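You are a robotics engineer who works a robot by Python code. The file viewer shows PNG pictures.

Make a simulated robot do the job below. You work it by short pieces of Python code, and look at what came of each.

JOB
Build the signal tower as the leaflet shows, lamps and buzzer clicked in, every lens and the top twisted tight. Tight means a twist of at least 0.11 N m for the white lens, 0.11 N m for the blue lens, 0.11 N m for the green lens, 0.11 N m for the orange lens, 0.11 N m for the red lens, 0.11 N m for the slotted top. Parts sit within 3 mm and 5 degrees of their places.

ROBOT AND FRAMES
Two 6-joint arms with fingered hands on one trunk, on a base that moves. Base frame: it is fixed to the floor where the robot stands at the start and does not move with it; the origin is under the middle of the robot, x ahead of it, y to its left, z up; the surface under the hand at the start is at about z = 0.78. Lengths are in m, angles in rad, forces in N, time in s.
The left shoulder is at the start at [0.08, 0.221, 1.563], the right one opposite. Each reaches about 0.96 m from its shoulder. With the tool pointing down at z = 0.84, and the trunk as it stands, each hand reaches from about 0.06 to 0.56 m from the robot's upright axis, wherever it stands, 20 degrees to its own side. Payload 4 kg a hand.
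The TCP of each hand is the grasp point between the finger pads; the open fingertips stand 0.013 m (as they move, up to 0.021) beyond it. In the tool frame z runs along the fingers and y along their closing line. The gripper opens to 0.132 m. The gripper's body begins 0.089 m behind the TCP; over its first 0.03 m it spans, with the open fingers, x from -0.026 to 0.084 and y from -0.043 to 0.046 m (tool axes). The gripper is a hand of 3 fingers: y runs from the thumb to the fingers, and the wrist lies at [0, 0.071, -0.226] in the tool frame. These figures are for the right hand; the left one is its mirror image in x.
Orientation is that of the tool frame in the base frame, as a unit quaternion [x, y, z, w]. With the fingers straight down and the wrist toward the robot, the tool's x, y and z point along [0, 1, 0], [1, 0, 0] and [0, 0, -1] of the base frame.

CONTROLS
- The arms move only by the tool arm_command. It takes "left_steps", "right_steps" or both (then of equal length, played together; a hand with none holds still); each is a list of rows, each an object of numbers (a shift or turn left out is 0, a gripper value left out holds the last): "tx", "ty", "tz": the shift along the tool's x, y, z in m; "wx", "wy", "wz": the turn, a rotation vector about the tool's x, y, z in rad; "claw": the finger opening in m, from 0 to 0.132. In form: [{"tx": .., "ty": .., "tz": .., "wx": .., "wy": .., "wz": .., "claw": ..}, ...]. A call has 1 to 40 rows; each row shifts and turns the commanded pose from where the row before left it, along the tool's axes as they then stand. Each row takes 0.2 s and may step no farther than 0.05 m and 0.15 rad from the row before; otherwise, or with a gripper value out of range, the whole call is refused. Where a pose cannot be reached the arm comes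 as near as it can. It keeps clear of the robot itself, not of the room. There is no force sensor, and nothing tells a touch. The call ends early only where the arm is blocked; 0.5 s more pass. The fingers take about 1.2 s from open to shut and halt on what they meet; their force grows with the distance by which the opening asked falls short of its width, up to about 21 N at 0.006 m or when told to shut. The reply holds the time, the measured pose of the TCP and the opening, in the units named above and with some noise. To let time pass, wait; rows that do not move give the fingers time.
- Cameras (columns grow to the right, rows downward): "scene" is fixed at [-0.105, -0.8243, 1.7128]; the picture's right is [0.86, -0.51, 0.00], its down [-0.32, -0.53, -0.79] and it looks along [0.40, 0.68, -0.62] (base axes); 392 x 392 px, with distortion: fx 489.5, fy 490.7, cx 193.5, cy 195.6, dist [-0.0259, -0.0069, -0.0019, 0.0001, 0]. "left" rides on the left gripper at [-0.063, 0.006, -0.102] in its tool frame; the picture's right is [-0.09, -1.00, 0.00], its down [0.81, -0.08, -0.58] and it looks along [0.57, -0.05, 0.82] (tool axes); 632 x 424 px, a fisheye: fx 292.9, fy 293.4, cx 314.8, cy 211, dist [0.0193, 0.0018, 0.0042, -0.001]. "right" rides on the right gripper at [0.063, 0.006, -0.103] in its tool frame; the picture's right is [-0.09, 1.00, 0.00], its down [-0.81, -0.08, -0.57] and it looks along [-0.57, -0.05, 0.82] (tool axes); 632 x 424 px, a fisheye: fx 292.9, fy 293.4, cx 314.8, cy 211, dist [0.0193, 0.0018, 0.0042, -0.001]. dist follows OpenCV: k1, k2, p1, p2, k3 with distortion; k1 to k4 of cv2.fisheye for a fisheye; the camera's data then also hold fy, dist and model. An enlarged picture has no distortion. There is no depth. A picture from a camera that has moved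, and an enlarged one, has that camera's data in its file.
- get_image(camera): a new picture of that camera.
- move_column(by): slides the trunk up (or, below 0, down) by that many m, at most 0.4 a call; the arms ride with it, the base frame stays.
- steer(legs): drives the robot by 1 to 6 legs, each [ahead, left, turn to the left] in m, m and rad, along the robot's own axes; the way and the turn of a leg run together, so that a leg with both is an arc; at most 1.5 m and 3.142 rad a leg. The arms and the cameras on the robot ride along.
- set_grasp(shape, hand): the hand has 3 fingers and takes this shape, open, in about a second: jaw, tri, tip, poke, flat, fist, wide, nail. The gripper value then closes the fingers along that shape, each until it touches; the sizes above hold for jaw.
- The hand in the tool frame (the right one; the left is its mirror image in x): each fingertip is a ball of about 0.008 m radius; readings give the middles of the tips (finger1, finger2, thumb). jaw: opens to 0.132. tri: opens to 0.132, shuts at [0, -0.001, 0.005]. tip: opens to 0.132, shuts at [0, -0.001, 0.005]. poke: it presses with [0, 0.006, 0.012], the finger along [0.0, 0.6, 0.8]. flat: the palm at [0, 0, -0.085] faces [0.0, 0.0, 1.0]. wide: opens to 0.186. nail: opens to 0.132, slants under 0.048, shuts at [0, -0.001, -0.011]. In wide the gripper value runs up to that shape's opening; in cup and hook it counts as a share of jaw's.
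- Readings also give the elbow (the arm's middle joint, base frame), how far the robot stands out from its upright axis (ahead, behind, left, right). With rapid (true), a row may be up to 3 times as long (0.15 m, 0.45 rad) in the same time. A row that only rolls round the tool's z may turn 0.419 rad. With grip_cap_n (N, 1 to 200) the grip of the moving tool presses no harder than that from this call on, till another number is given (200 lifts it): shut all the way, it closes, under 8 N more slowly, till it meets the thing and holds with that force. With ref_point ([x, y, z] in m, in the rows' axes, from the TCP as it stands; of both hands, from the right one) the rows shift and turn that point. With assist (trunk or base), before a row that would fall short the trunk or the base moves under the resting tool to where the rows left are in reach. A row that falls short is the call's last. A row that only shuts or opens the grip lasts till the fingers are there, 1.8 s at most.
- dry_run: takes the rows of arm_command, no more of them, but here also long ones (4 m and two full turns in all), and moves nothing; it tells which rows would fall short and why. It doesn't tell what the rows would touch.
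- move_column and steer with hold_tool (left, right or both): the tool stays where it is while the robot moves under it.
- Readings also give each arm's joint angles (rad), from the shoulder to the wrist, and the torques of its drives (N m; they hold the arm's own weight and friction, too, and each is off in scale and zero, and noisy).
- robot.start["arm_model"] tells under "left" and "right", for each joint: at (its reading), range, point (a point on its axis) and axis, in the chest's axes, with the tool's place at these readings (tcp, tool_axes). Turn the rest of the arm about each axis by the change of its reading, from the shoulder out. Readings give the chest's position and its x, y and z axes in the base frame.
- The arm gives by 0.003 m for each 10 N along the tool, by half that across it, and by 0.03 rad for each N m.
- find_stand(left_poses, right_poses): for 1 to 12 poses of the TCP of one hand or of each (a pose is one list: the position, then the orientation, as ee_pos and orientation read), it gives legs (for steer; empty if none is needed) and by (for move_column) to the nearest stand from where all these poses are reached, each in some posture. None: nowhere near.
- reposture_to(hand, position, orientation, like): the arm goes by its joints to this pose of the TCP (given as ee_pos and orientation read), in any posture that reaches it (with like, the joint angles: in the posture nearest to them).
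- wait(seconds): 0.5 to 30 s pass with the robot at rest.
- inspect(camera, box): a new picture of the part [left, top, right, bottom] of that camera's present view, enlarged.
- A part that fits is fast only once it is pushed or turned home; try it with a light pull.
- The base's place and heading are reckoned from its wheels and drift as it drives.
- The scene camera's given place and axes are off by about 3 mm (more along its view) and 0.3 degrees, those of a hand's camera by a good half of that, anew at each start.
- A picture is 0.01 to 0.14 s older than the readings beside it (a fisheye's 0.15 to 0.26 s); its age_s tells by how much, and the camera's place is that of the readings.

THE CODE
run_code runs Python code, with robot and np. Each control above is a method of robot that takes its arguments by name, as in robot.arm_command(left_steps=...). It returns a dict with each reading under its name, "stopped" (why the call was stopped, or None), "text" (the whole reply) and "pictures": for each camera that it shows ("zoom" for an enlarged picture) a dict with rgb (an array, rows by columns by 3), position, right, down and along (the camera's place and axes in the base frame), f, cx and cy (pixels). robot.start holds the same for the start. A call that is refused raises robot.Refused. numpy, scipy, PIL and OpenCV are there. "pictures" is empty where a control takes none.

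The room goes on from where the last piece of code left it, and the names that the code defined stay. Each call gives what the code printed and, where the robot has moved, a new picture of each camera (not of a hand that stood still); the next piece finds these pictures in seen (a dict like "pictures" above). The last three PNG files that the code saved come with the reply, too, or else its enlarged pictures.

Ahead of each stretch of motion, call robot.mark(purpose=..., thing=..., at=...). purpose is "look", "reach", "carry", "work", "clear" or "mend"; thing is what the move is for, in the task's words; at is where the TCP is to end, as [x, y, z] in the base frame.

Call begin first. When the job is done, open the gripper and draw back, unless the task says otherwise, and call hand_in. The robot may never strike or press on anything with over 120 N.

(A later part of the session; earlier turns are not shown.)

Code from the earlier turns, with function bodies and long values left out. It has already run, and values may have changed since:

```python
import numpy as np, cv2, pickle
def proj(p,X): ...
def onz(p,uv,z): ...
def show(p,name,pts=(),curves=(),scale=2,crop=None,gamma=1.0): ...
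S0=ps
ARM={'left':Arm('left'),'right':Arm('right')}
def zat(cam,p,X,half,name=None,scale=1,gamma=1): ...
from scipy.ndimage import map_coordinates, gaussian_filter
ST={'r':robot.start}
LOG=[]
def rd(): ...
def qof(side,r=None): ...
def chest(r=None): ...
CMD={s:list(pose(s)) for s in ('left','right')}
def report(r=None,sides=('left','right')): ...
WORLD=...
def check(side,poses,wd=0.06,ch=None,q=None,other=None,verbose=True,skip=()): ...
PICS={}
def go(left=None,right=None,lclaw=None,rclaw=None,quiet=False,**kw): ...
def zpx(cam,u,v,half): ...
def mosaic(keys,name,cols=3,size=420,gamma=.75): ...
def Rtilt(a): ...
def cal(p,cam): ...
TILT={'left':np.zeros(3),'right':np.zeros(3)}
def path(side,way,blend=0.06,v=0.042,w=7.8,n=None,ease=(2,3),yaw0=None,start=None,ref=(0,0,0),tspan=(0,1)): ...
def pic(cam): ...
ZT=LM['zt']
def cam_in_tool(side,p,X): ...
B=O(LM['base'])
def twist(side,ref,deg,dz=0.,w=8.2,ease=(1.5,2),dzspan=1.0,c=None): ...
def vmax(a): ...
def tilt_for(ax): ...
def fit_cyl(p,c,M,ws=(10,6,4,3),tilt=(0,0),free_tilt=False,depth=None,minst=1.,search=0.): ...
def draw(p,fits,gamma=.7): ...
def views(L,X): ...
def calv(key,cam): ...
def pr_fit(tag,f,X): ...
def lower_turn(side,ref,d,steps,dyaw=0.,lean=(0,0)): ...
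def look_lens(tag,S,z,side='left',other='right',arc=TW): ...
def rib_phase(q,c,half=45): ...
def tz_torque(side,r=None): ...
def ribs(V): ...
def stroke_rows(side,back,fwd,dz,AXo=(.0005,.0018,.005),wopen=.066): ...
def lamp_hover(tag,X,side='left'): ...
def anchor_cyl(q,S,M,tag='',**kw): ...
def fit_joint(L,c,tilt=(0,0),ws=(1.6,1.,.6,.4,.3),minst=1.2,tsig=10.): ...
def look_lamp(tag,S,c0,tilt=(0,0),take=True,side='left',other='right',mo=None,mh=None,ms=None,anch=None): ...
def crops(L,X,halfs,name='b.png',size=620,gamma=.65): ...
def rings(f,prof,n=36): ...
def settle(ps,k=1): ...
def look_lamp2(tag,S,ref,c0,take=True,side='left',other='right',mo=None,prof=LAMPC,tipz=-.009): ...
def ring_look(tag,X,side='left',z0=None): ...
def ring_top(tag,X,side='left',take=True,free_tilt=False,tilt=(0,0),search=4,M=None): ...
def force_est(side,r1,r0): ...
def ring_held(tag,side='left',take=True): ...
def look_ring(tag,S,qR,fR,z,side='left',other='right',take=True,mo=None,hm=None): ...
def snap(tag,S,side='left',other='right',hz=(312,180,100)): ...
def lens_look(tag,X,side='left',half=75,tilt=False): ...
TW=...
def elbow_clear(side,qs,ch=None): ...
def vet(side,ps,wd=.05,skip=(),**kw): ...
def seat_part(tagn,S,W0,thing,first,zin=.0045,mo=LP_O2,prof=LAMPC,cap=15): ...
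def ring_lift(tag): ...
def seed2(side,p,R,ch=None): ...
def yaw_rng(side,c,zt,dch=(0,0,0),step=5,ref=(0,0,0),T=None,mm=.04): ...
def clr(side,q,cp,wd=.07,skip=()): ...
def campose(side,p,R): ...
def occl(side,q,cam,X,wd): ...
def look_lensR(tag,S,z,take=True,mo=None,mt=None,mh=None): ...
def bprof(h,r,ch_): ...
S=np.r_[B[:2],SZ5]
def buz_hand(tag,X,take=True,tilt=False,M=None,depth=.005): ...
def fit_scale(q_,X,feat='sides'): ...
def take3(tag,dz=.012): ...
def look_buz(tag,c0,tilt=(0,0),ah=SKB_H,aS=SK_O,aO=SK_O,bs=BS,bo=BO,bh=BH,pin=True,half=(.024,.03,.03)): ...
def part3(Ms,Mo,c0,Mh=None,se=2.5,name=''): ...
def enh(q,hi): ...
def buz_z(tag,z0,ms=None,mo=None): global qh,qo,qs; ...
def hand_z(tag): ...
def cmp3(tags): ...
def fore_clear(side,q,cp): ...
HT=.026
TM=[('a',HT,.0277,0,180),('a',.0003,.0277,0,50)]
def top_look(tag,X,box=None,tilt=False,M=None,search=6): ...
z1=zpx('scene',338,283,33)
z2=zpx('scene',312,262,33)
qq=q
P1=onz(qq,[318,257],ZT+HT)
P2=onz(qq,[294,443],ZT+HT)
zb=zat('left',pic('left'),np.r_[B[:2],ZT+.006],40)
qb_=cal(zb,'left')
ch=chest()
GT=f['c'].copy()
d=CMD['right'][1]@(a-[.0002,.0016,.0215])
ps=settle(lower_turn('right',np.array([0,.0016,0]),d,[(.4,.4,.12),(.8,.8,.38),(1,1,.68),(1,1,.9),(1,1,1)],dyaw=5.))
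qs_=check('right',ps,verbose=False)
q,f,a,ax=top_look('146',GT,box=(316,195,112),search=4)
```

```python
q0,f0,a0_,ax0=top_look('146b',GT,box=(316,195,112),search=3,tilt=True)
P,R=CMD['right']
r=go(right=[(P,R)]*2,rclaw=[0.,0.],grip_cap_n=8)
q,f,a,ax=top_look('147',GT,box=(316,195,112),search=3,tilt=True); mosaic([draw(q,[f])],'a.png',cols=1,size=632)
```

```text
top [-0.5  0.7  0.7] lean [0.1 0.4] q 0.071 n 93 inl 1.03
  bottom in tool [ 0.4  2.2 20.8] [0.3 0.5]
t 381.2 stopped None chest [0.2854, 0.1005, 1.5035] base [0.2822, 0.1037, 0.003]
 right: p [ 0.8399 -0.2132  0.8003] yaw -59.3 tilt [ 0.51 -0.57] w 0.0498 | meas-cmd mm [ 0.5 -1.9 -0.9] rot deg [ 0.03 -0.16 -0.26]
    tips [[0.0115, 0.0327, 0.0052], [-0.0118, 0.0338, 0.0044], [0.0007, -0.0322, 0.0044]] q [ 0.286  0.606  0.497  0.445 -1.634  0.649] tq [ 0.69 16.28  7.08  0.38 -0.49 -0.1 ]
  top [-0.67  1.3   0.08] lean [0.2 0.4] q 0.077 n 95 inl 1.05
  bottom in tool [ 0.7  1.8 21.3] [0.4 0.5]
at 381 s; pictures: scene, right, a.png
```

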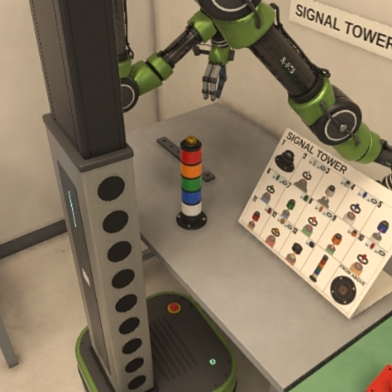

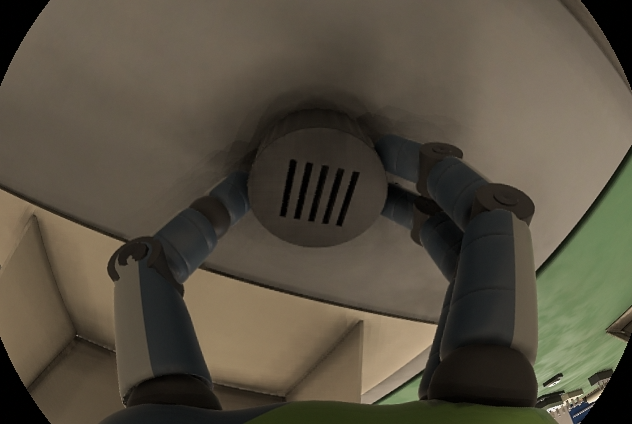

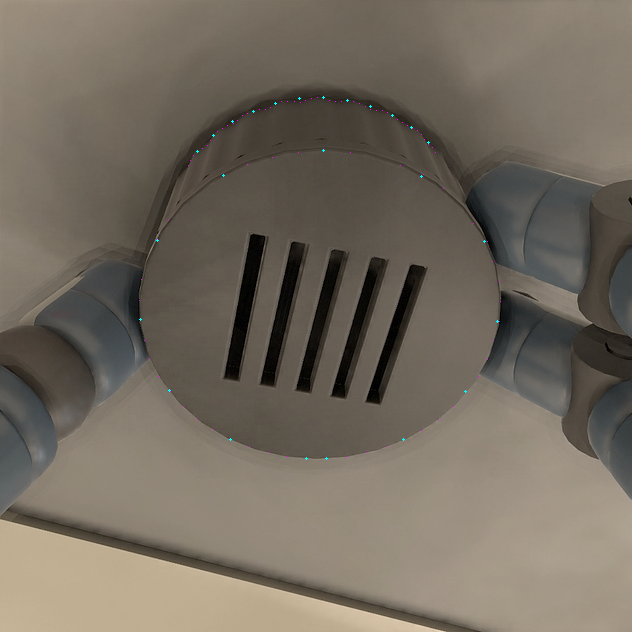

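```python
REFT=a.copy(); axT=np.array([np.radians(.1),np.radians(.8),-1.]); TILT['right']=tilt_for(axT); qT,fT=q,f
robot.mark(purpose='carry',thing='slotted top',at=[float(S[0]),float(S[1]),float(S[2]+.031)])
r=robot.move_column(by=.078); ST['r']=r; LOG.append(r)
dzc=r['chest position'][2]-LOG[-2]['chest position'][2]; print('trunk moved',dzc,r['stopped'])
for s_ in ('left','right'): CMD[s_][0]=CMD[s_][0]+[0,0,.078]
report(r); del WORLD['cyl']['top']; ch=chest()
P,R=CMD['right']; c=P+R@REFT; A=S+np.array([.0015,.0005,0])
way=[(c[0]-.002,c[1]+.002,c[2]+.09,-80),(.80,-.165,1.075,-108),(.64,-.02,1.082,-88),(A[0]+.004,A[1]-.003,A[2]+.036,-36),(A[0],A[1],A[2]+.011,-30)]
ps=settle(path('right',way,blend=[.05,.05,.06,.014],v=.04,ease=(3,5),ref=REFT))
print(vet('right',ps,wd=.05,skip=('tower',)))
qs_=check('right',ps,wd=.05,verbose=False)
for (p_,R_),q_ in zip(ps,qs_): 
    c=p_+R_@REFT; cl=np.linalg.norm(WORLD['leaf']-c,axis=1).min()
    print(((c-S)*1000).round(0),round(cl,3),ARM['right'].margin(q_).min().round(2),end=' | ')
```

```text
trunk moved 0.07709999999999995 None
t 382.7 stopped None chest [0.2863, 0.1021, 1.5806] base [0.2822, 0.1037, 0.003]
 left: p [0.6277 0.2929 1.1293] yaw -146.1 tilt [-16.34 -10.99] w 0.0504 | meas-cmd mm [ 2.7 -2.1  1.3] rot deg [-0.06  0.08 -0.1 ]
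    tips [[-0.0118, 0.0338, 0.0051], [0.0122, 0.0337, 0.005], [-0.0002, -0.0341, 0.0041]] q [-0.082 -0.187  2.353 -0.225 -1.88  -2.564] tq [ 0.5   5.51  8.74 -0.18  0.11  0.07]
 right: p [ 0.839  -0.2116  0.877 ] yaw -58.8 tilt [ 0.52 -0.57] w 0.0495 | meas-cmd mm [-0.4 -0.3 -2.2] rot deg [ 0.03 -0.15  0.21]
    tips [[0.0115, 0.0327, 0.0052], [-0.0122, 0.0328, 0.0053], [0.0007, -0.0322, 0.0044]] q [ 0.284  0.607  0.49   0.442 -1.632  0.642] tq [ 1.24 16.52  7.56  0.45 -0.56 -0.05]
right: n=24 ikerr 0.0000 margin 0.088 (5, 15) maxdq 0.20 qend [-0.98 -0.35  2.28  0.72 -1.88  1.75] {'leaf': (0.042, 'finger', 9), 'wall': (0.045, 'wrist', 0)}
   elbow (0.085, 14) dry True 
True
[ 403. -323. -176.] 0.119 0.34 | [ 403. -323. -159.] 0.13 0.27 | [ 402. -322. -132.] 0.151 0.21 | [ 400. -320.  -98.] 0.155 0.17 | [ 393. -312.  -64.] 0.133 0.15 | [ 382. -299.  -29.] 0.109 0.14 | [ 371. -286.    6.] 0.095 0.15 | [ 351. -266.   32.] 0.081 0.14 | [ 322. -240.   38.] 0.06 0.12 | [ 293. -213.   39.] 0.041 0.1 | [ 264. -186.   40.] 0.037 0.1 | [ 234. -160.   41.] 0.049 0.1 | [ 204. -135.   42.] 0.071 0.11 | [ 172. -111.   42.] 0.098 0.1 | [143. -92.  41.] 0.122 0.09 | [114. -73.  40.] 0.146 0.09 | [ 85. -54.  39.] 0.172 0.09 | [ 56. -35.  38.] 0.199 0.1 | [ 29. -18.  37.] 0.225 0.11 | [10. -5. 35.] 0.244 0.12 | [ 4. -1. 24.] 0.245 0.12 | [ 2.  0. 14.] 0.242 0.12 | [ 2.  1. 11.] 0.241 0.12 | [ 2.  1. 11.] 0.241 0.12 |
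at 383 s; pictures: scene, right, left
```

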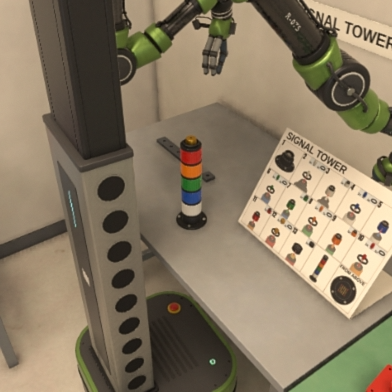

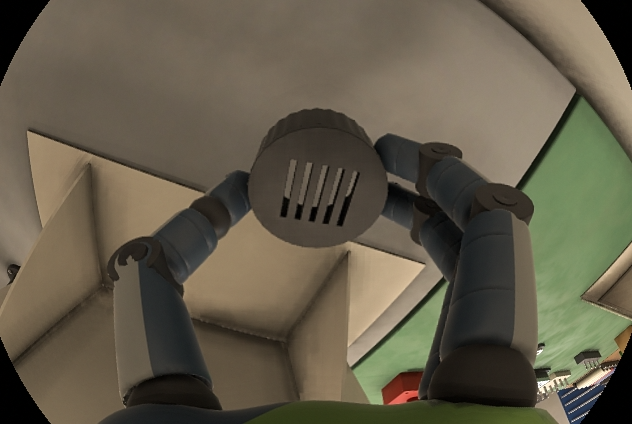

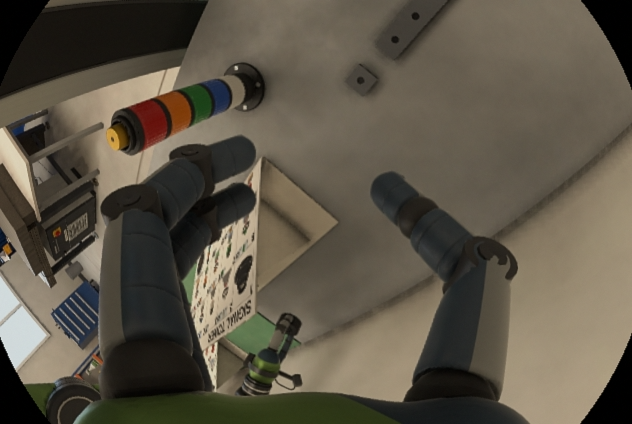

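```python
robot.mark(purpose='carry',thing='slotted top',at=list(map(float,ps[-1][0])))
r=go(right=ps,grip_cap_n=8)
TMo=[('a',HT,.0277,0,180),('a',.0003,.0277,0,55),('s',.002,.022,.0279,1),('s',.002,.022,.0279,-1)]
def look_top(tag,z,take=True,mo=None):
    X0=S+[0,0,z]
    if take:
        PICS['h'+tag]=zpx('right',316,180,112); pf=pic('left'); PICS['o'+tag]=zat('left',pf,S+[0,0,-.004],42); PICS['s'+tag]=zat('scene',S0,S+[0,0,.0],32)
    ql=calv('h'+tag,'right'); qr=calv('o'+tag,'left')
    tl=fit_cyl(ql,S,[('a',-.010,.0279,0,55)],search=2.5); ll=fit_cyl(ql,X0,TM,search=4,free_tilt=True,depth=.003,minst=.5)
    tr=fit_cyl(qr,S,TW+[('a',-.046,.0277,0,60)],search=4); lr=fit_cyl(qr,X0,mo or TMo,search=4,free_tilt=True,minst=.6)
    for t,f in (('tl',tl),('ll',ll),('tr',tr),('lr',lr)): pr_fit(t,f,S)
    d=views([(ll['c']-tl['c'],ql,1),(lr['c']-tr['c'],qr,1)],X0); print('  in tool',(cam_in_tool('right',ql,ll['c'])*1000).round(1))
    mosaic([draw(ql,[tl,ll]),'s'+tag,draw(qr,[tr,lr])],'a.png',cols=3,size=632)
    return dict(d=d,ql=ql,qr=qr,ll=ll,lr=lr,tl=tl,tr=tr)
V=look_top('148',.011)
```

```text
t 388.3 stopped None chest [0.2837, 0.1024, 1.5809] base [0.2822, 0.1037, 0.003]
 right: p [0.4376 0.1099 1.0707] yaw -30.3 tilt [ 0.53 -0.23] w 0.0494 | meas-cmd mm [ 0.3 -1.7 -0.7] rot deg [ 0.09  0.22 -0.25]
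    tips [[0.0115, 0.0327, 0.0052], [-0.0122, 0.0328, 0.0053], [0.0007, -0.0322, 0.0044]] q [-0.97  -0.367  2.279  0.726 -1.881  1.737] tq [ 1.    0.31  8.48  0.59 -0.02 -0.06]
  tl [-0.87 -3.13  1.34] lean [0. 0.] q 0.135 n 50 inl 0.82
  ll [-0.21 -2.69 10.22] lean [0.7 0.4] q 0.049 n 99 inl 1.21
  tr [ 1.59 -0.92 -0.29] lean [0. 0.] q 0.142 n 156 inl 0.71
  lr [ 1.77 -0.83 10.39] lean [ 0.4 -0.2] q 0.077 n 144 inl 0.80
views mm [ 1.39  1.64 11.81] miss [0.08, 0.08]
  in tool [ 1.4  1.6 21. ]
at 388 s; pictures: scene, right, a.png
```

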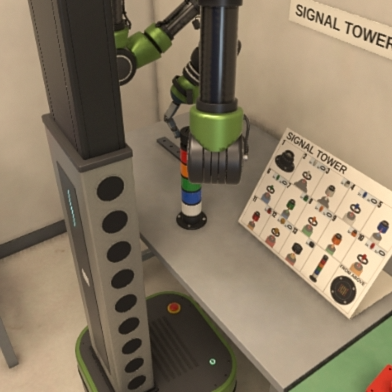

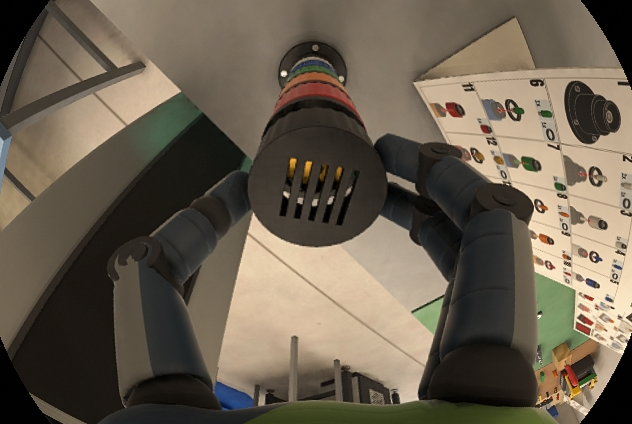

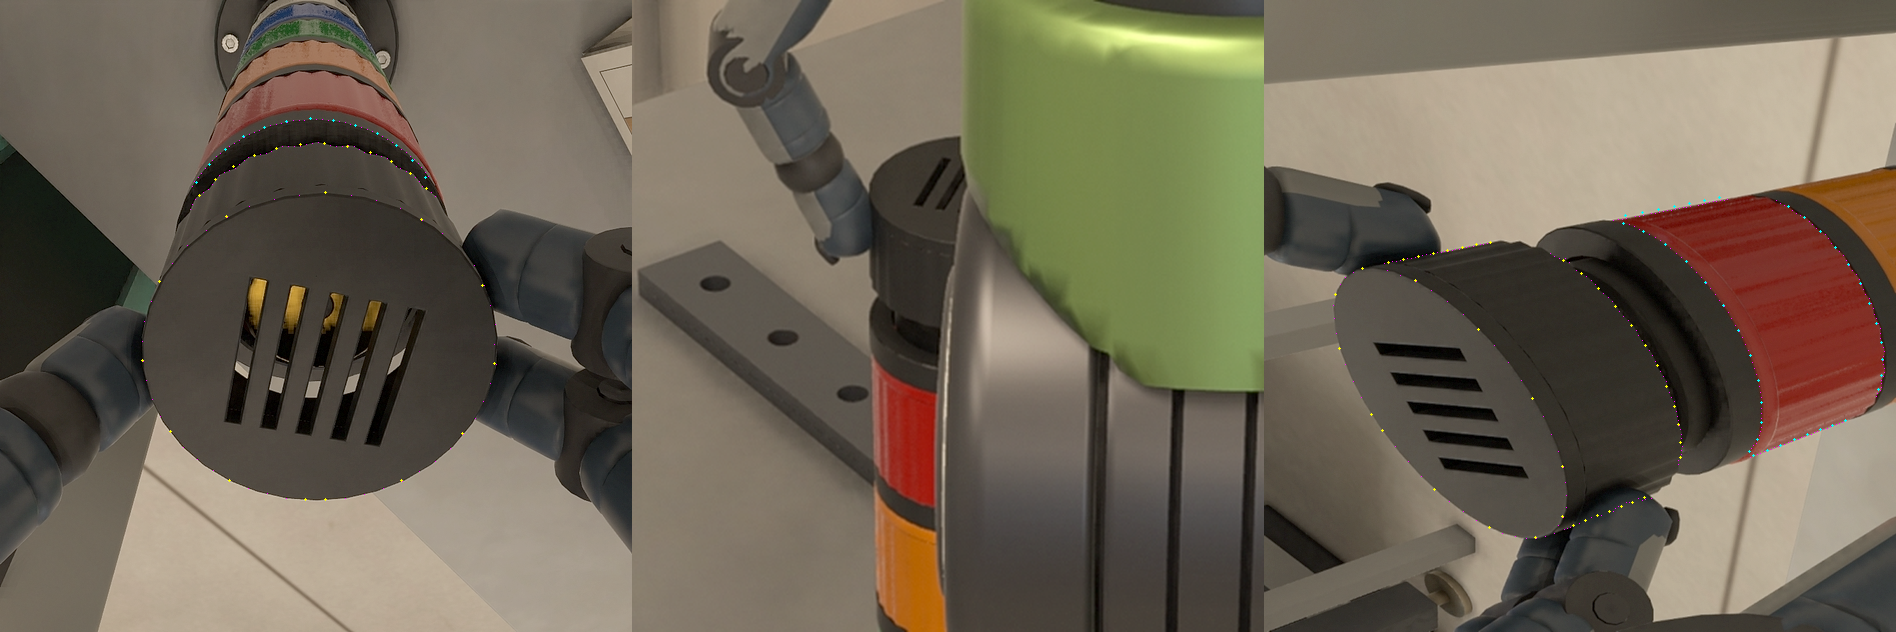

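```python
ql=V['ql']; qr=V['qr']; out=[]
for nm,M in (('ring top',[('a',-.0022,.0278,0,55)]),('ring bottom',[('a',-.010,.0279,0,55)]),('lens bottom',[('a',-.046,.0277,0,50)]),('orange bottom',[('a',-.046-.044,.0277,0,45)]),('all',[('a',-.0022,.0278,0,55),('a',-.010,.0279,0,55),('a',-.046,.0277,0,50),('a',-.054,.0279,0,50)])):
    t=fit_cyl(ql,S+[0,-.0015,0],M,search=1.0,ws=(4,3,2)); pr_fit(nm,t,S); out.append(t)
    views([(V['ll']['c']-t['c'],ql,1),(V['lr']['c']-V['tr']['c'],qr,1)],S+[0,0,.011])
im=draw(ql,[out[0],out[1],out[2]]); show(dict(ql,rgb=im['rgb']),'a.png',crop=(160,30,480,230),scale=5,gamma=.75)
```

```text
ring top [ 0.01 -1.85  0.13] lean [0. 0.] q 0.025 n 50 inl 1.00
views mm [-0.3  -0.76 10.11] miss [0.11, 0.11]
  ring bottom [ 0.9  -1.64 -0.17] lean [0. 0.] q 0.082 n 45 inl 0.88
views mm [-1.22 -1.54  9.42] miss [0.19, 0.19]
  lens bottom [ 0.59 -2.11  0.08] lean [0. 0.] q 0.129 n 48 inl 0.96
views mm [-0.68 -0.77  9.97] miss [0.2, 0.2]
  orange bottom [ 0.59 -2.15  0.1 ] lean [0. 0.] q 0.125 n 50 inl 1.00
views mm [-0.66 -0.71 10.01] miss [0.22, 0.22]
  all [-0.04 -1.87  0.15] lean [0. 0.] q 0.086 n 156 inl 0.74
views mm [-0.25 -0.72 10.15] miss [0.12, 0.12]
at 388 s; pictures: a.png
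```

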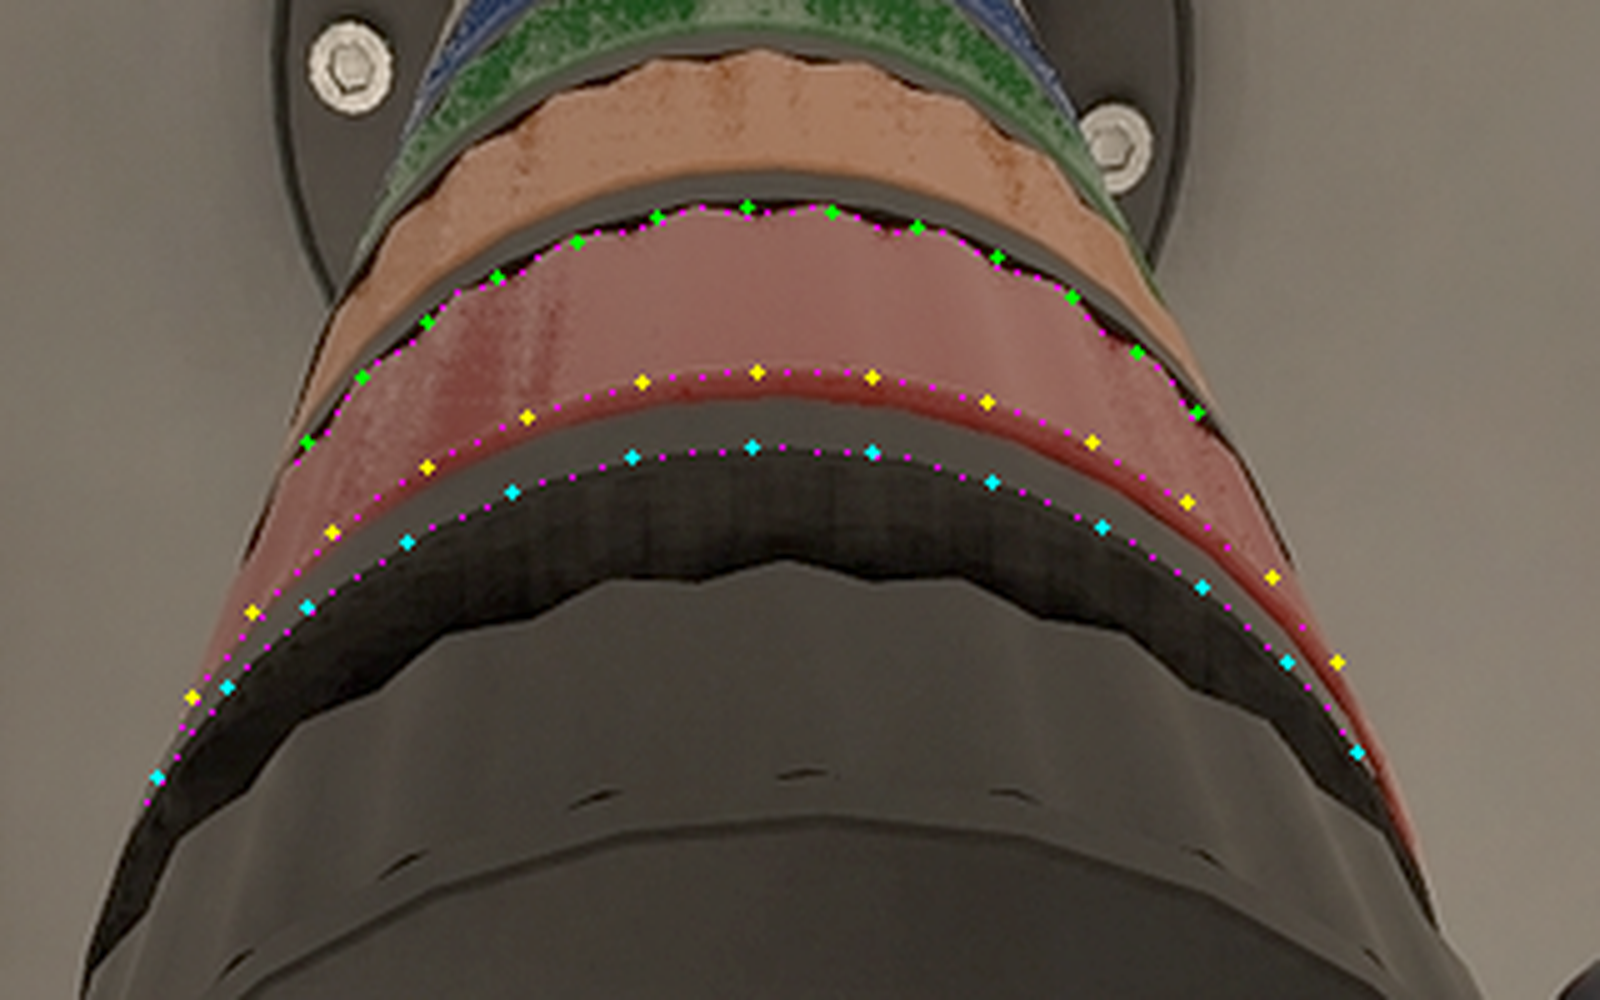

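```python
r0=rd()
ps=settle(lower_turn('right',REFT,[.00065,.0007,-.0102],[(.6,.6,.05),(1,1,.22),(1,1,.48),(1,1,.72),(1,1,.9),(1,1,1)],lean=(-.35,0)))
robot.mark(purpose='carry',thing='slotted top',at=list(map(float,ps[-1][0])))
r=go(right=ps,grip_cap_n=8); force_est('right',r,r0)
def look_top(tag,z,take=True,mo=None):
    X0=S+[0,0,z]
    if take:
        PICS['h'+tag]=zpx('right',316,180,112); pf=pic('left'); PICS['o'+tag]=zat('left',pf,S+[0,0,-.008],42); PICS['s'+tag]=zat('scene',S0,S+[0,0,.0],32)
    ql=calv('h'+tag,'right'); qr=calv('o'+tag,'left')
    ll=fit_cyl(ql,X0,TM,search=4,free_tilt=True,depth=.003,minst=.5); tl=fit_cyl(ql,np.r_[ll['c'][:2],S[2]],[('a',-.046,.0277,0,50)],search=1.2,ws=(4,3,2))
    tr=fit_cyl(qr,S,TW+[('a',-.046,.0277,0,60)],search=4); lr=fit_cyl(qr,X0,mo or TMo,search=4,free_tilt=True,minst=.6)
    for t,f in (('tl',tl),('ll',ll),('tr',tr),('lr',lr)): pr_fit(t,f,S)
    d=views([(ll['c']-tl['c'],ql,1),(lr['c']-tr['c'],qr,1)],X0); print('  in tool',(cam_in_tool('right',ql,ll['c'])*1000).round(1))
    u=lr['c']-qr['position']; t=((tr['c'][:2]-qr['position'][:2])@u[:2])/(u[:2]@u[:2]); print('  side view on the axis',((qr['position']+u*t-tr['c'])*1000).round(2))
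    mosaic([draw(ql,[tl,ll]),'s'+tag,draw(qr,[tr,lr])],'a.png',cols=3,size=632)
    return dict(d=d,ql=ql,qr=qr,ll=ll,lr=lr,tl=tl,tr=tr)
def slot_dir(q_,f_):
    g=gaussian_filter(q_['rgb'].astype(float).mean(2),1.); n=121; s=np.linspace(-.017,.017,n); X,Y=np.meshgrid(s,s); c=f_['c']+Rtilt(f_['tilt'])@[0,0,HT]
    uv=proj(q_,np.stack([c[0]+X.ravel(),c[1]+Y.ravel(),np.full(X.size,c[2])],1)); I=map_coordinates(g,[uv[:,1],uv[:,0]],order=1).reshape(n,n)
    gy,gx=np.gradient(I); m=np.hypot(X,Y)<.0105; G=np.hypot(gx,gy); ang=np.arange(0,180,.1); best=[]
    for a_ in ang:
        k=np.radians(a_); best.append(np.minimum(np.abs(gx*np.cos(k)+gy*np.sin(k))[m],3).mean())
    return round(float(ang[np.argmin(best)]),1)
V=look_top('149',.0005); print('slots',slot_dir(V['ql'],V['ll']),slot_dir(V['qr'],V['lr']))
```

```text
t 389.9 stopped None chest [0.2837, 0.1024, 1.5809] base [0.2822, 0.1037, 0.003]
 right: p [0.4378 0.1115 1.06  ] yaw -30.2 tilt [ 1.09 -0.29] w 0.0494 | meas-cmd mm [ 0.  -0.8 -1.1] rot deg [ 0.02 -0.   -0.15]
    tips [[0.0115, 0.0327, 0.0052], [-0.0122, 0.0328, 0.0053], [0.0007, -0.0322, 0.0044]] q [-0.979 -0.375  2.258  0.71  -1.848  1.714] tq [ 0.66 -0.83  7.7   0.48 -0.13  0.02]
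dtau [-0.34 -1.14 -0.78 -0.11 -0.11  0.08] per 1 N up [-0.    -0.234 -0.335 -0.063 -0.012  0.001]
  tl [ 0.08 -0.19  0.05] lean [0. 0.] q 0.118 n 48 inl 0.96
  ll [ 0.19 -0.14 -0.25] lean [-0.1  0.3] q 0.059 n 92 inl 1.02
  tr [ 1.72 -0.95 -0.38] lean [0. 0.] q 0.142 n 158 inl 0.73
  lr [ 2.02 -0.92 -0.2 ] lean [-0. -0.] q 0.083 n 146 inl 0.79
views mm [0.34 0.24 0.3 ] miss [0.09, 0.09]
  in tool [ 1.5  1.6 20.8]
  side view on the axis [ 0.19 -0.13  0.07]
slots 43.0 42.7
at 390 s; pictures: scene, right, a.png
```

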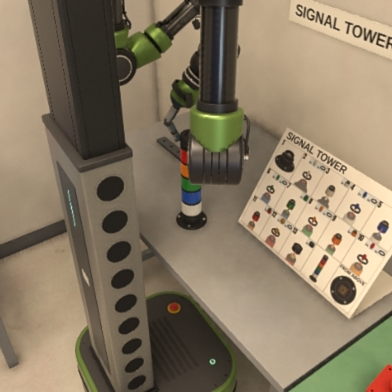

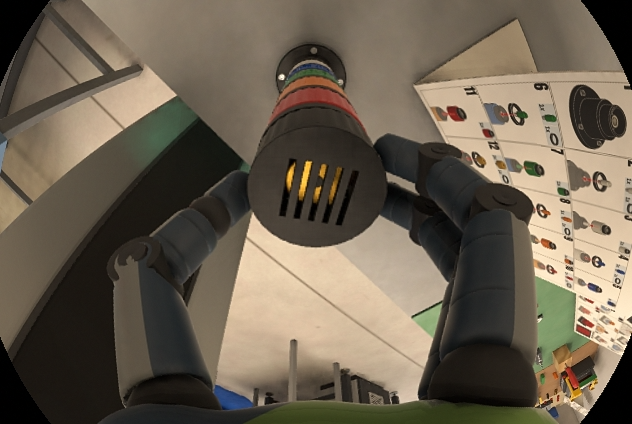

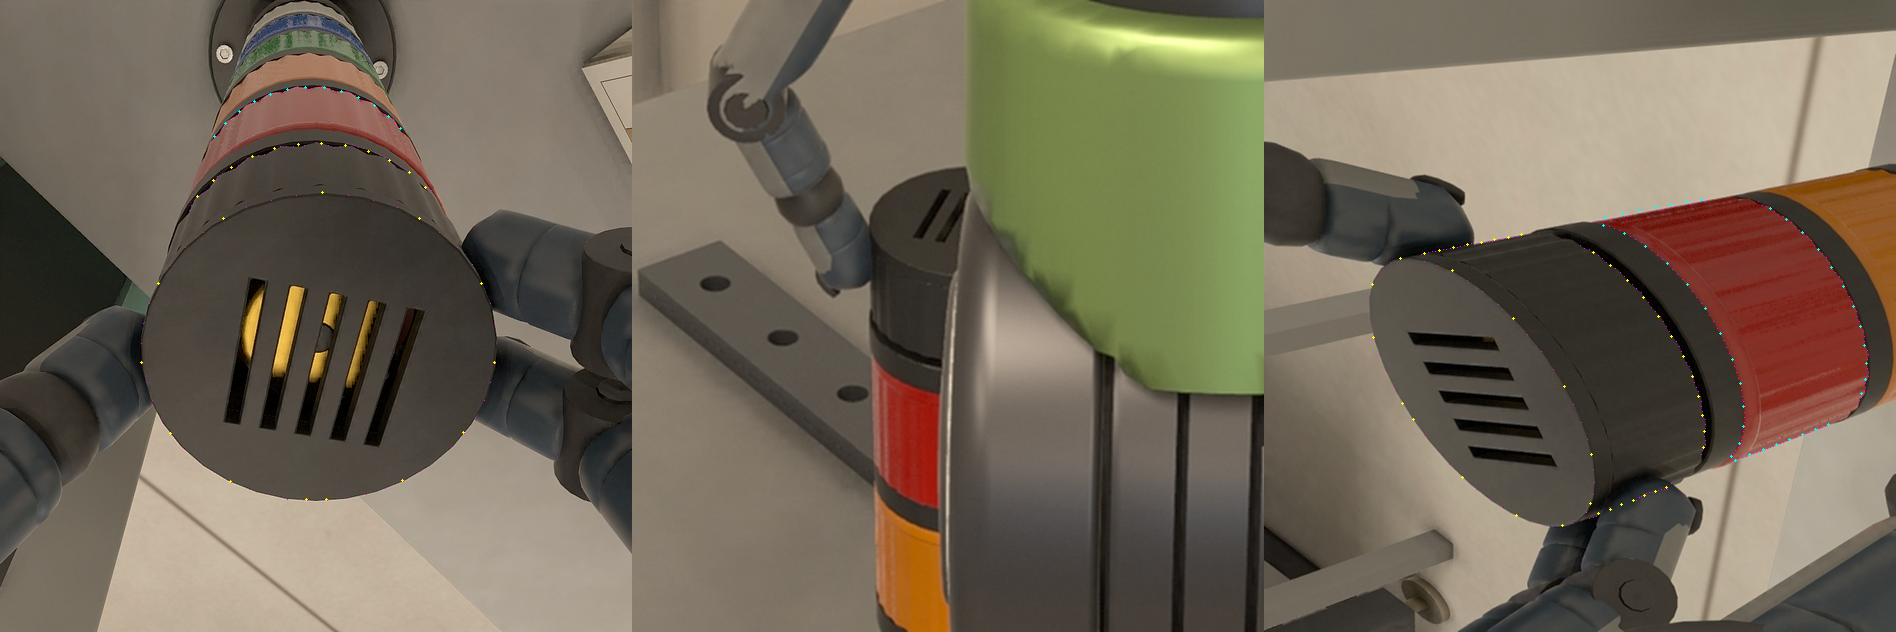

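```python
AX=np.array([.0011,.0016,.005])
ps=settle(twist('right',AX,-65,dz=-.0018,dzspan=.8)); assert vet('right',ps,wd=.05,skip=('tower',))
robot.mark(purpose='work',thing='slotted top',at=list(map(float,ps[-1][0])))
r=go(right=ps,rclaw=[0.]*len(ps),grip_cap_n=200); print(tz_torque('right'))
TMo2=[('a',HT,.0277,0,180),('a',.0003,.0277,0,55)]
V=look_top('150',-.001,mo=TMo2); print('slots',slot_dir(V['ql'],V['ll']))
```

```text
right: n=11 ikerr 0.0000 margin 0.177 (5, 0) maxdq 0.16 qend [-1.17 -0.53  2.35  0.21 -1.18  2.81] {}
   elbow (0.143, 0) dry True 
t 392.4 stopped None chest [0.2834, 0.1023, 1.5809] base [0.2822, 0.1037, 0.003]
 right: p [0.4393 0.113  1.0591] yaw -95.0 tilt [ 0.18 -1.04] w 0.0479 | meas-cmd mm [ 0.4 -1.2 -0.2] rot deg [ 0.08 -0.01 -0.04]
    tips [[0.012, 0.0317, 0.005], [-0.012, 0.0323, 0.0048], [-0.0003, -0.0314, 0.0028]] q [-1.173 -0.546  2.356  0.209 -1.162  2.808] tq [ 0.39 -3.39  6.35  0.   -0.01 -0.11]
(array([ 0.  , -0.01, -0.11]), array([-0.25,  0.21,  0.77]))
  tl [ 1.52 -0.1   0.04] lean [0. 0.] q 0.120 n 42 inl 0.84
  ll [ 1.58 -0.28 -2.11] lean [ 0.5 -0.2] q 0.047 n 94 inl 1.04
  tr [ 1.69 -1.01 -0.27] lean [0. 0.] q 0.135 n 157 inl 0.73
  lr [ 1.87 -1.14 -1.27] lean [ 0.3 -0. ] q 0.129 n 79 inl 0.66
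views mm [ 0.37 -0.18 -1.09] miss [0.21, 0.21]
  in tool [ 1.4  1.6 20.3]
  side view on the axis [ 0.19 -0.13 -1.  ]
slots 156.3
at 392 s; pictures: scene, right, a.png
```

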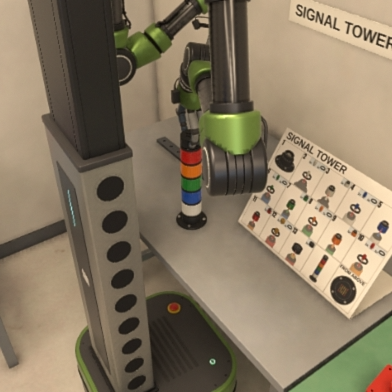

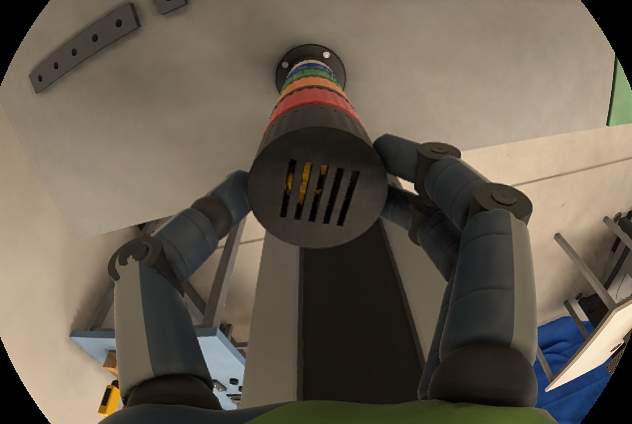

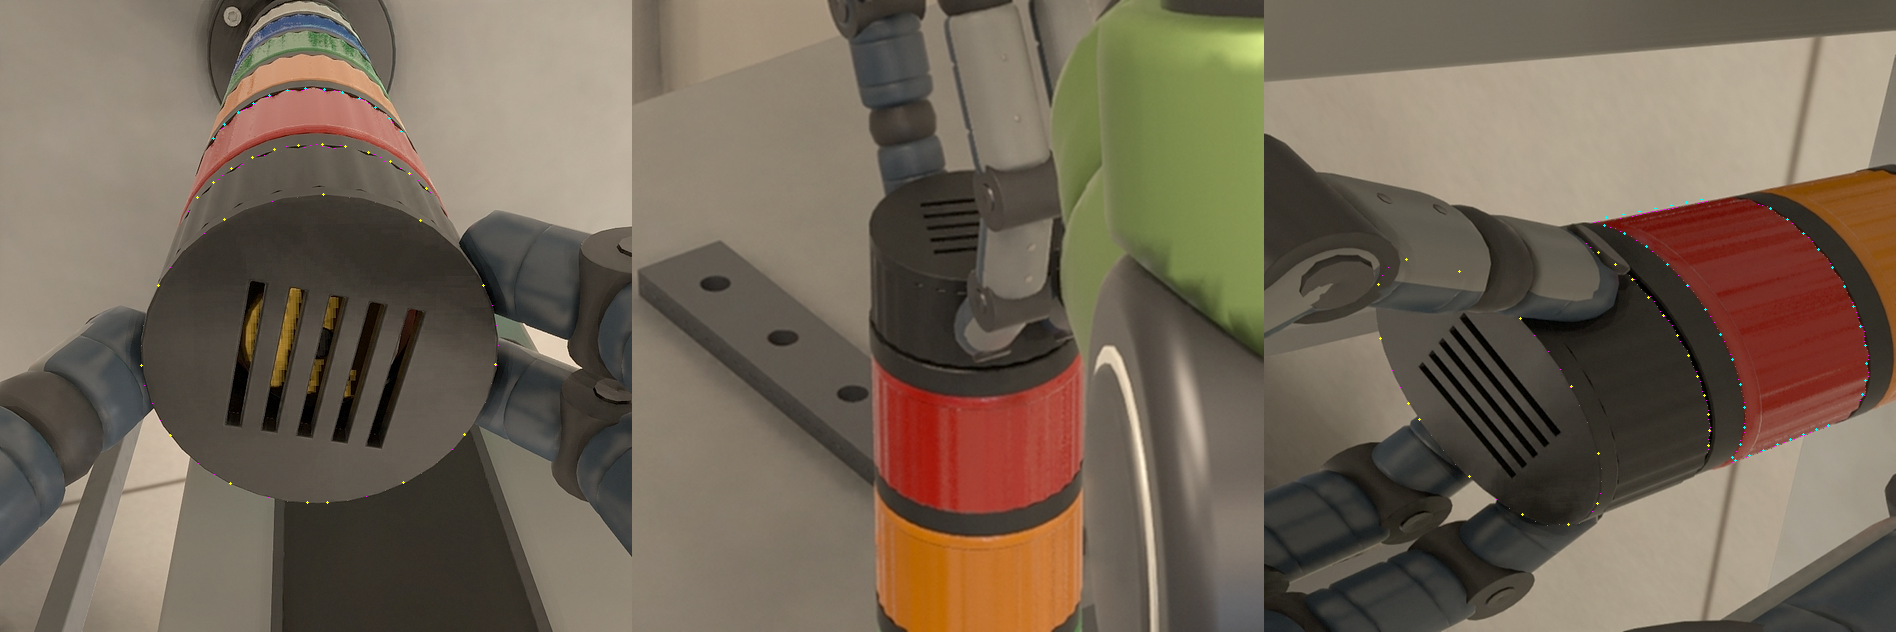

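```python
ps,cl=stroke_rows('right',69,69,-.0011,AXo=(.0011,.0016,.005)); ps=settle(ps); cl=cl+[0.]
assert vet('right',ps,wd=.066,skip=('tower',))
robot.mark(purpose='work',thing='slotted top',at=list(map(float,ps[-1][0])))
r=go(right=ps,rclaw=cl,grip_cap_n=200); print(tz_torque('right'))
V=look_top('151',-.002,mo=TMo2); print('slots',slot_dir(V['ql'],V['ll']))
```

```text
right: n=24 ikerr 0.0000 margin 0.105 (5, 10) maxdq 0.18 qend [-1.17 -0.53  2.35  0.21 -1.17  2.81] {}
   elbow (0.14, 10) dry True 
t 399.6 stopped None chest [0.2834, 0.1023, 1.5809] base [0.2822, 0.1037, 0.003]
 right: p [0.4386 0.1129 1.0566] yaw -95.0 tilt [ 0.29 -1.16] w 0.0479 | meas-cmd mm [-0.3 -1.3 -1.6] rot deg [-0.04 -0.12 -0.04]
    tips [[0.0117, 0.033, 0.0058], [-0.0119, 0.0308, 0.0049], [-0.0003, -0.0314, 0.0028]] q [-1.18  -0.546  2.349  0.201 -1.155  2.813] tq [ 0.73 -0.71  8.89  0.09  0.58 -0.05]
(array([ 0.09,  0.58, -0.05]), array([-0.25,  0.21,  0.77]))
  tl [ 3.64 -1.27  0.01] lean [0. 0.] q 0.052 n 43 inl 0.86
  ll [ 3.61 -1.59 -0.51] lean [1.  2.1] q 0.051 n 82 inl 1.00
  tr [ 1.77 -0.2  -1.42] lean [0. 0.] q 0.148 n 159 inl 0.69
  lr [ 2.02 -0.31 -3.5 ] lean [ 0.2 -0.1] q 0.191 n 83 inl 0.48
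views mm [-0.38 -0.34 -2.16] miss [0.44, 0.44]
  in tool [ 3.5  1.7 16.8]
  side view on the axis [ 0.22 -0.15 -2.12]
slots 88.4
at 400 s; pictures: scene, a.png
```

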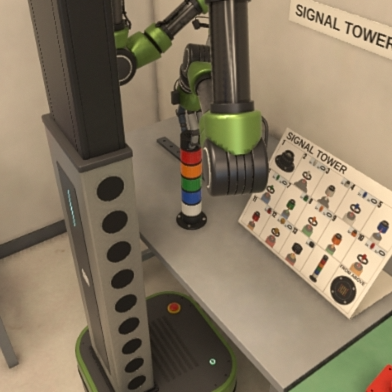

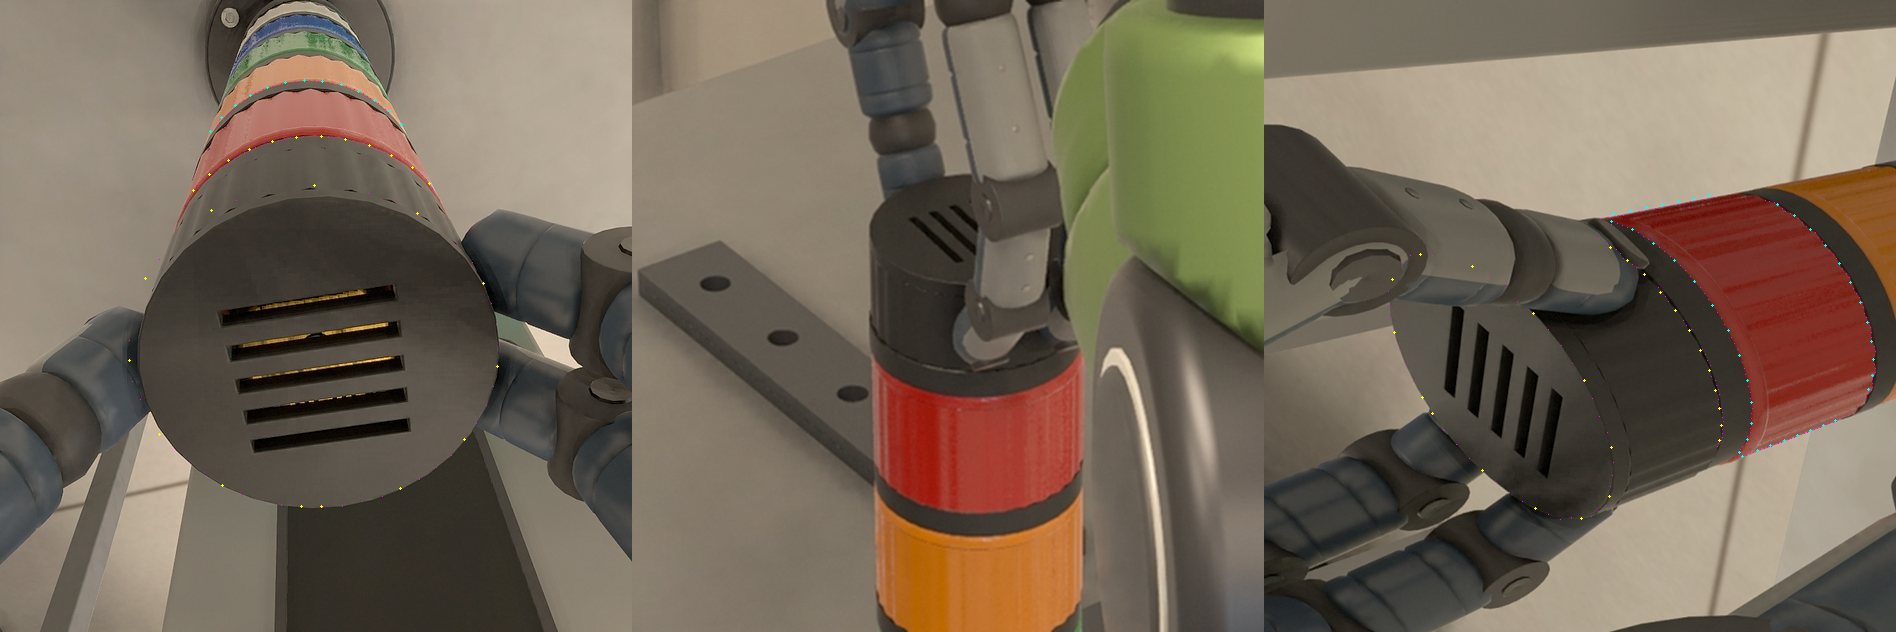

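```python
ps,cl=stroke_rows('right',46,40,-.0001,AXo=(.0011,.0016,.005)); ps=settle(ps); cl=cl+[0.]
assert vet('right',ps,wd=.066,skip=('tower',))
robot.mark(purpose='work',thing='slotted top',at=list(map(float,ps[-1][0])))
r=go(right=ps,rclaw=cl,grip_cap_n=15); print(tz_torque('right'))
TM=[('a',HT,.0277,0,180),('a',HT,.0277,180,100)]
V=look_top('152',-.0022,mo=TMo2); print('slots',slot_dir(V['ql'],V['ll']),slot_dir(V['qr'],V['lr']))
```

```text
right: n=18 ikerr 0.0000 margin 0.197 (6, 0) maxdq 0.16 qend [-1.13 -0.52  2.34  0.3  -1.21  2.67] {}
   elbow (0.154, 8) dry True 
t 405.5 stopped None chest [0.2831, 0.1015, 1.5804] base [0.2822, 0.1037, 0.003]
 right: p [0.4371 0.1117 1.0562] yaw -88.2 tilt [ 0.13 -1.03] w 0.0473 | meas-cmd mm [-1.6 -2.4 -1.9] rot deg [0.07 0.18 0.83]
    tips [[0.0117, 0.033, 0.0058], [-0.0116, 0.0296, 0.0049], [0.0, -0.0333, 0.0038]] q [-1.138 -0.541  2.347  0.307 -1.196  2.651] tq [ 1.62 -1.2   8.97 -1.07  0.91 -0.31]
(array([-1.07,  0.91, -0.31]), array([-0.25,  0.3 ,  0.77]))
  tl [ 1.16 -0.44  0.16] lean [0. 0.] q 0.121 n 47 inl 0.94
  ll [ 1.48 -0.42 -2.21] lean [ 0.2 -0.2] q 0.045 n 100 inl 1.24
  tr [ 1.67 -0.99 -0.27] lean [0. 0.] q 0.141 n 158 inl 0.73
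  lr [ 1.82 -1.01 -2.58] lean [0.4 0.1] q 0.200 n 85 inl 0.49
views mm [ 0.29  0.05 -2.27] miss [0.08, 0.08]
  in tool [ 4.   0.7 19.2]
  side view on the axis [ 0.11 -0.08 -2.35]
slots 61.0 61.5
at 405 s; pictures: scene, right, a.png
```

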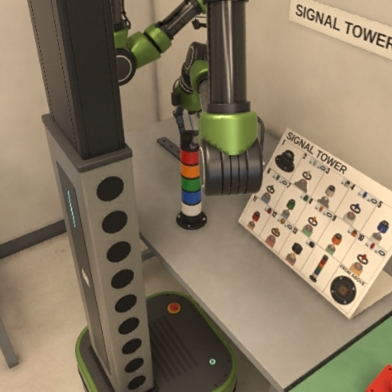

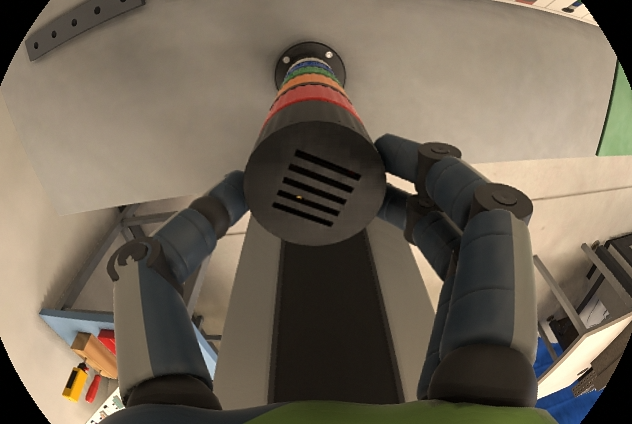

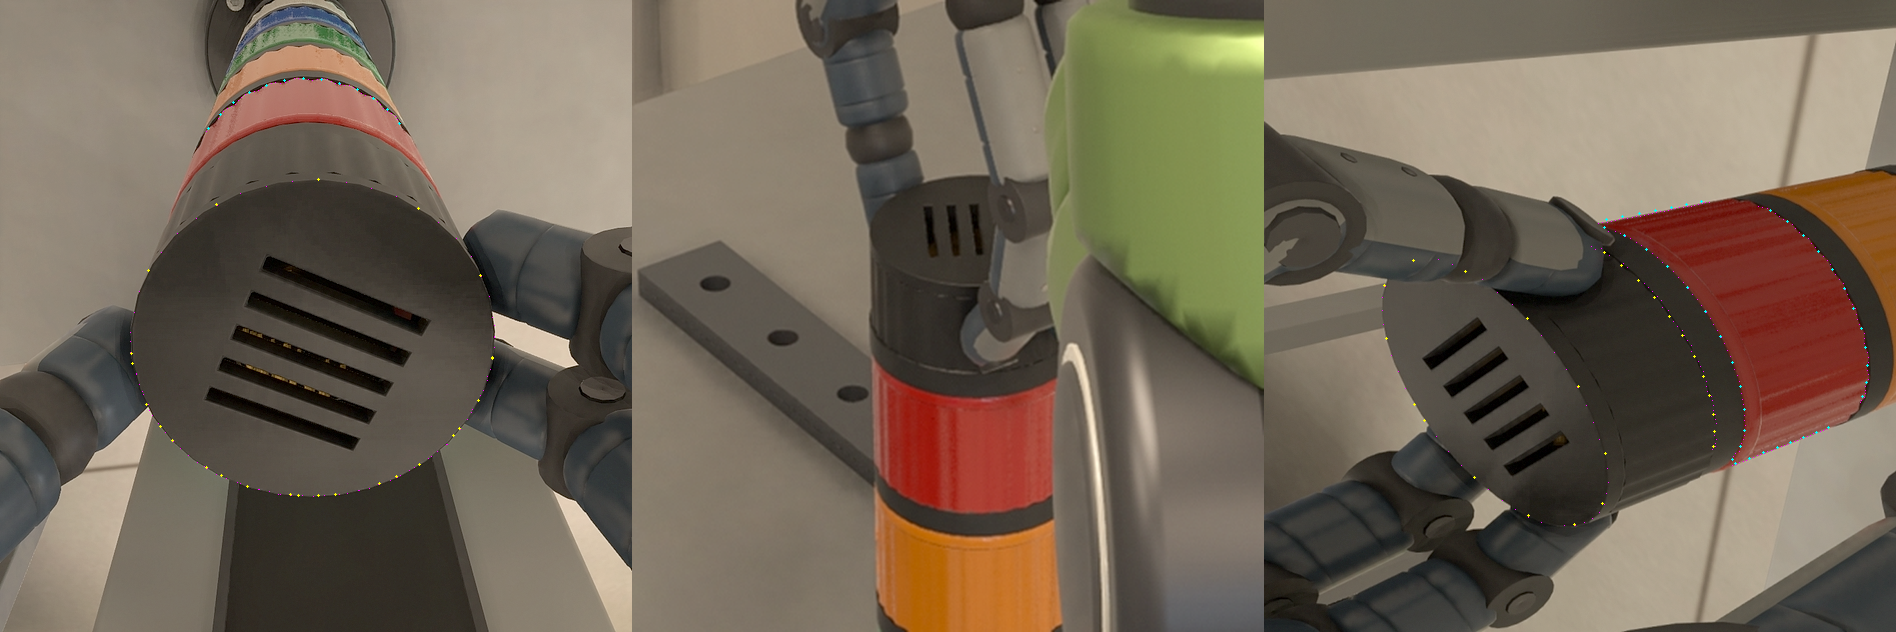

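```python
P,R=CMD['right']; sh=R[:,0]*.0015; sh[2]=0
tw=twist('right',np.array([.0011,.0014,.005]),-6,w=3.5); ps=settle([(p_+sh*min(1,(i+1)/2),R_) for i,(p_,R_) in enumerate(tw)]); assert vet('right',ps,wd=.05,skip=('tower',))
robot.mark(purpose='work',thing='slotted top',at=list(map(float,ps[-1][0])))
r=go(right=ps,rclaw=[0.]*len(ps),grip_cap_n=200); print(tz_torque('right'))
V=look_top('153',-.0022,mo=TMo2); print('slots',slot_dir(V['ql'],V['ll']),slot_dir(V['qr'],V['lr']))
```

```text
right: n=5 ikerr 0.0000 margin 0.203 (6, 3) maxdq 0.06 qend [-1.16 -0.52  2.34  0.22 -1.18  2.8 ] {}
   elbow (0.19, 0) dry True 
t 406.6 stopped None chest [0.2829, 0.1013, 1.5804] base [0.2823, 0.1037, 0.003]
 right: p [0.4399 0.1106 1.0553] yaw -94.0 tilt [ 0.07 -1.26] w 0.0476 | meas-cmd mm [-0.4 -3.6 -2.8] rot deg [-0.14  0.13  0.99]
    tips [[0.0112, 0.0319, 0.0057], [-0.0113, 0.0313, 0.0052], [-0.0001, -0.0313, 0.0026]] q [-1.166 -0.545  2.349  0.227 -1.162  2.78 ] tq [ 1.59 -1.89  8.34 -0.63  0.66  0.28]
(array([-0.63,  0.66,  0.28]), array([-0.25,  0.23,  0.77]))
  tl [ 1.12 -1.04  0.1 ] lean [0. 0.] q 0.127 n 49 inl 0.98
  ll [ 1.33 -0.98 -1.83] lean [ 0.3 -0.2] q 0.044 n 99 inl 1.23
  tr [ 0.89 -0.82  0.24] lean [0. 0.] q 0.144 n 158 inl 0.71
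  lr [ 1.08 -0.76 -2.22] lean [0.3 0.9] q 0.109 n 74 inl 0.48
views mm [ 0.07  0.06 -2.43] miss [0.11, 0.11]
  in tool [ 1.6  0.9 19.3]
  side view on the axis [ 0.1  -0.07 -2.55]
slots 61.3 61.5
at 407 s; pictures: scene, right, a.png
```

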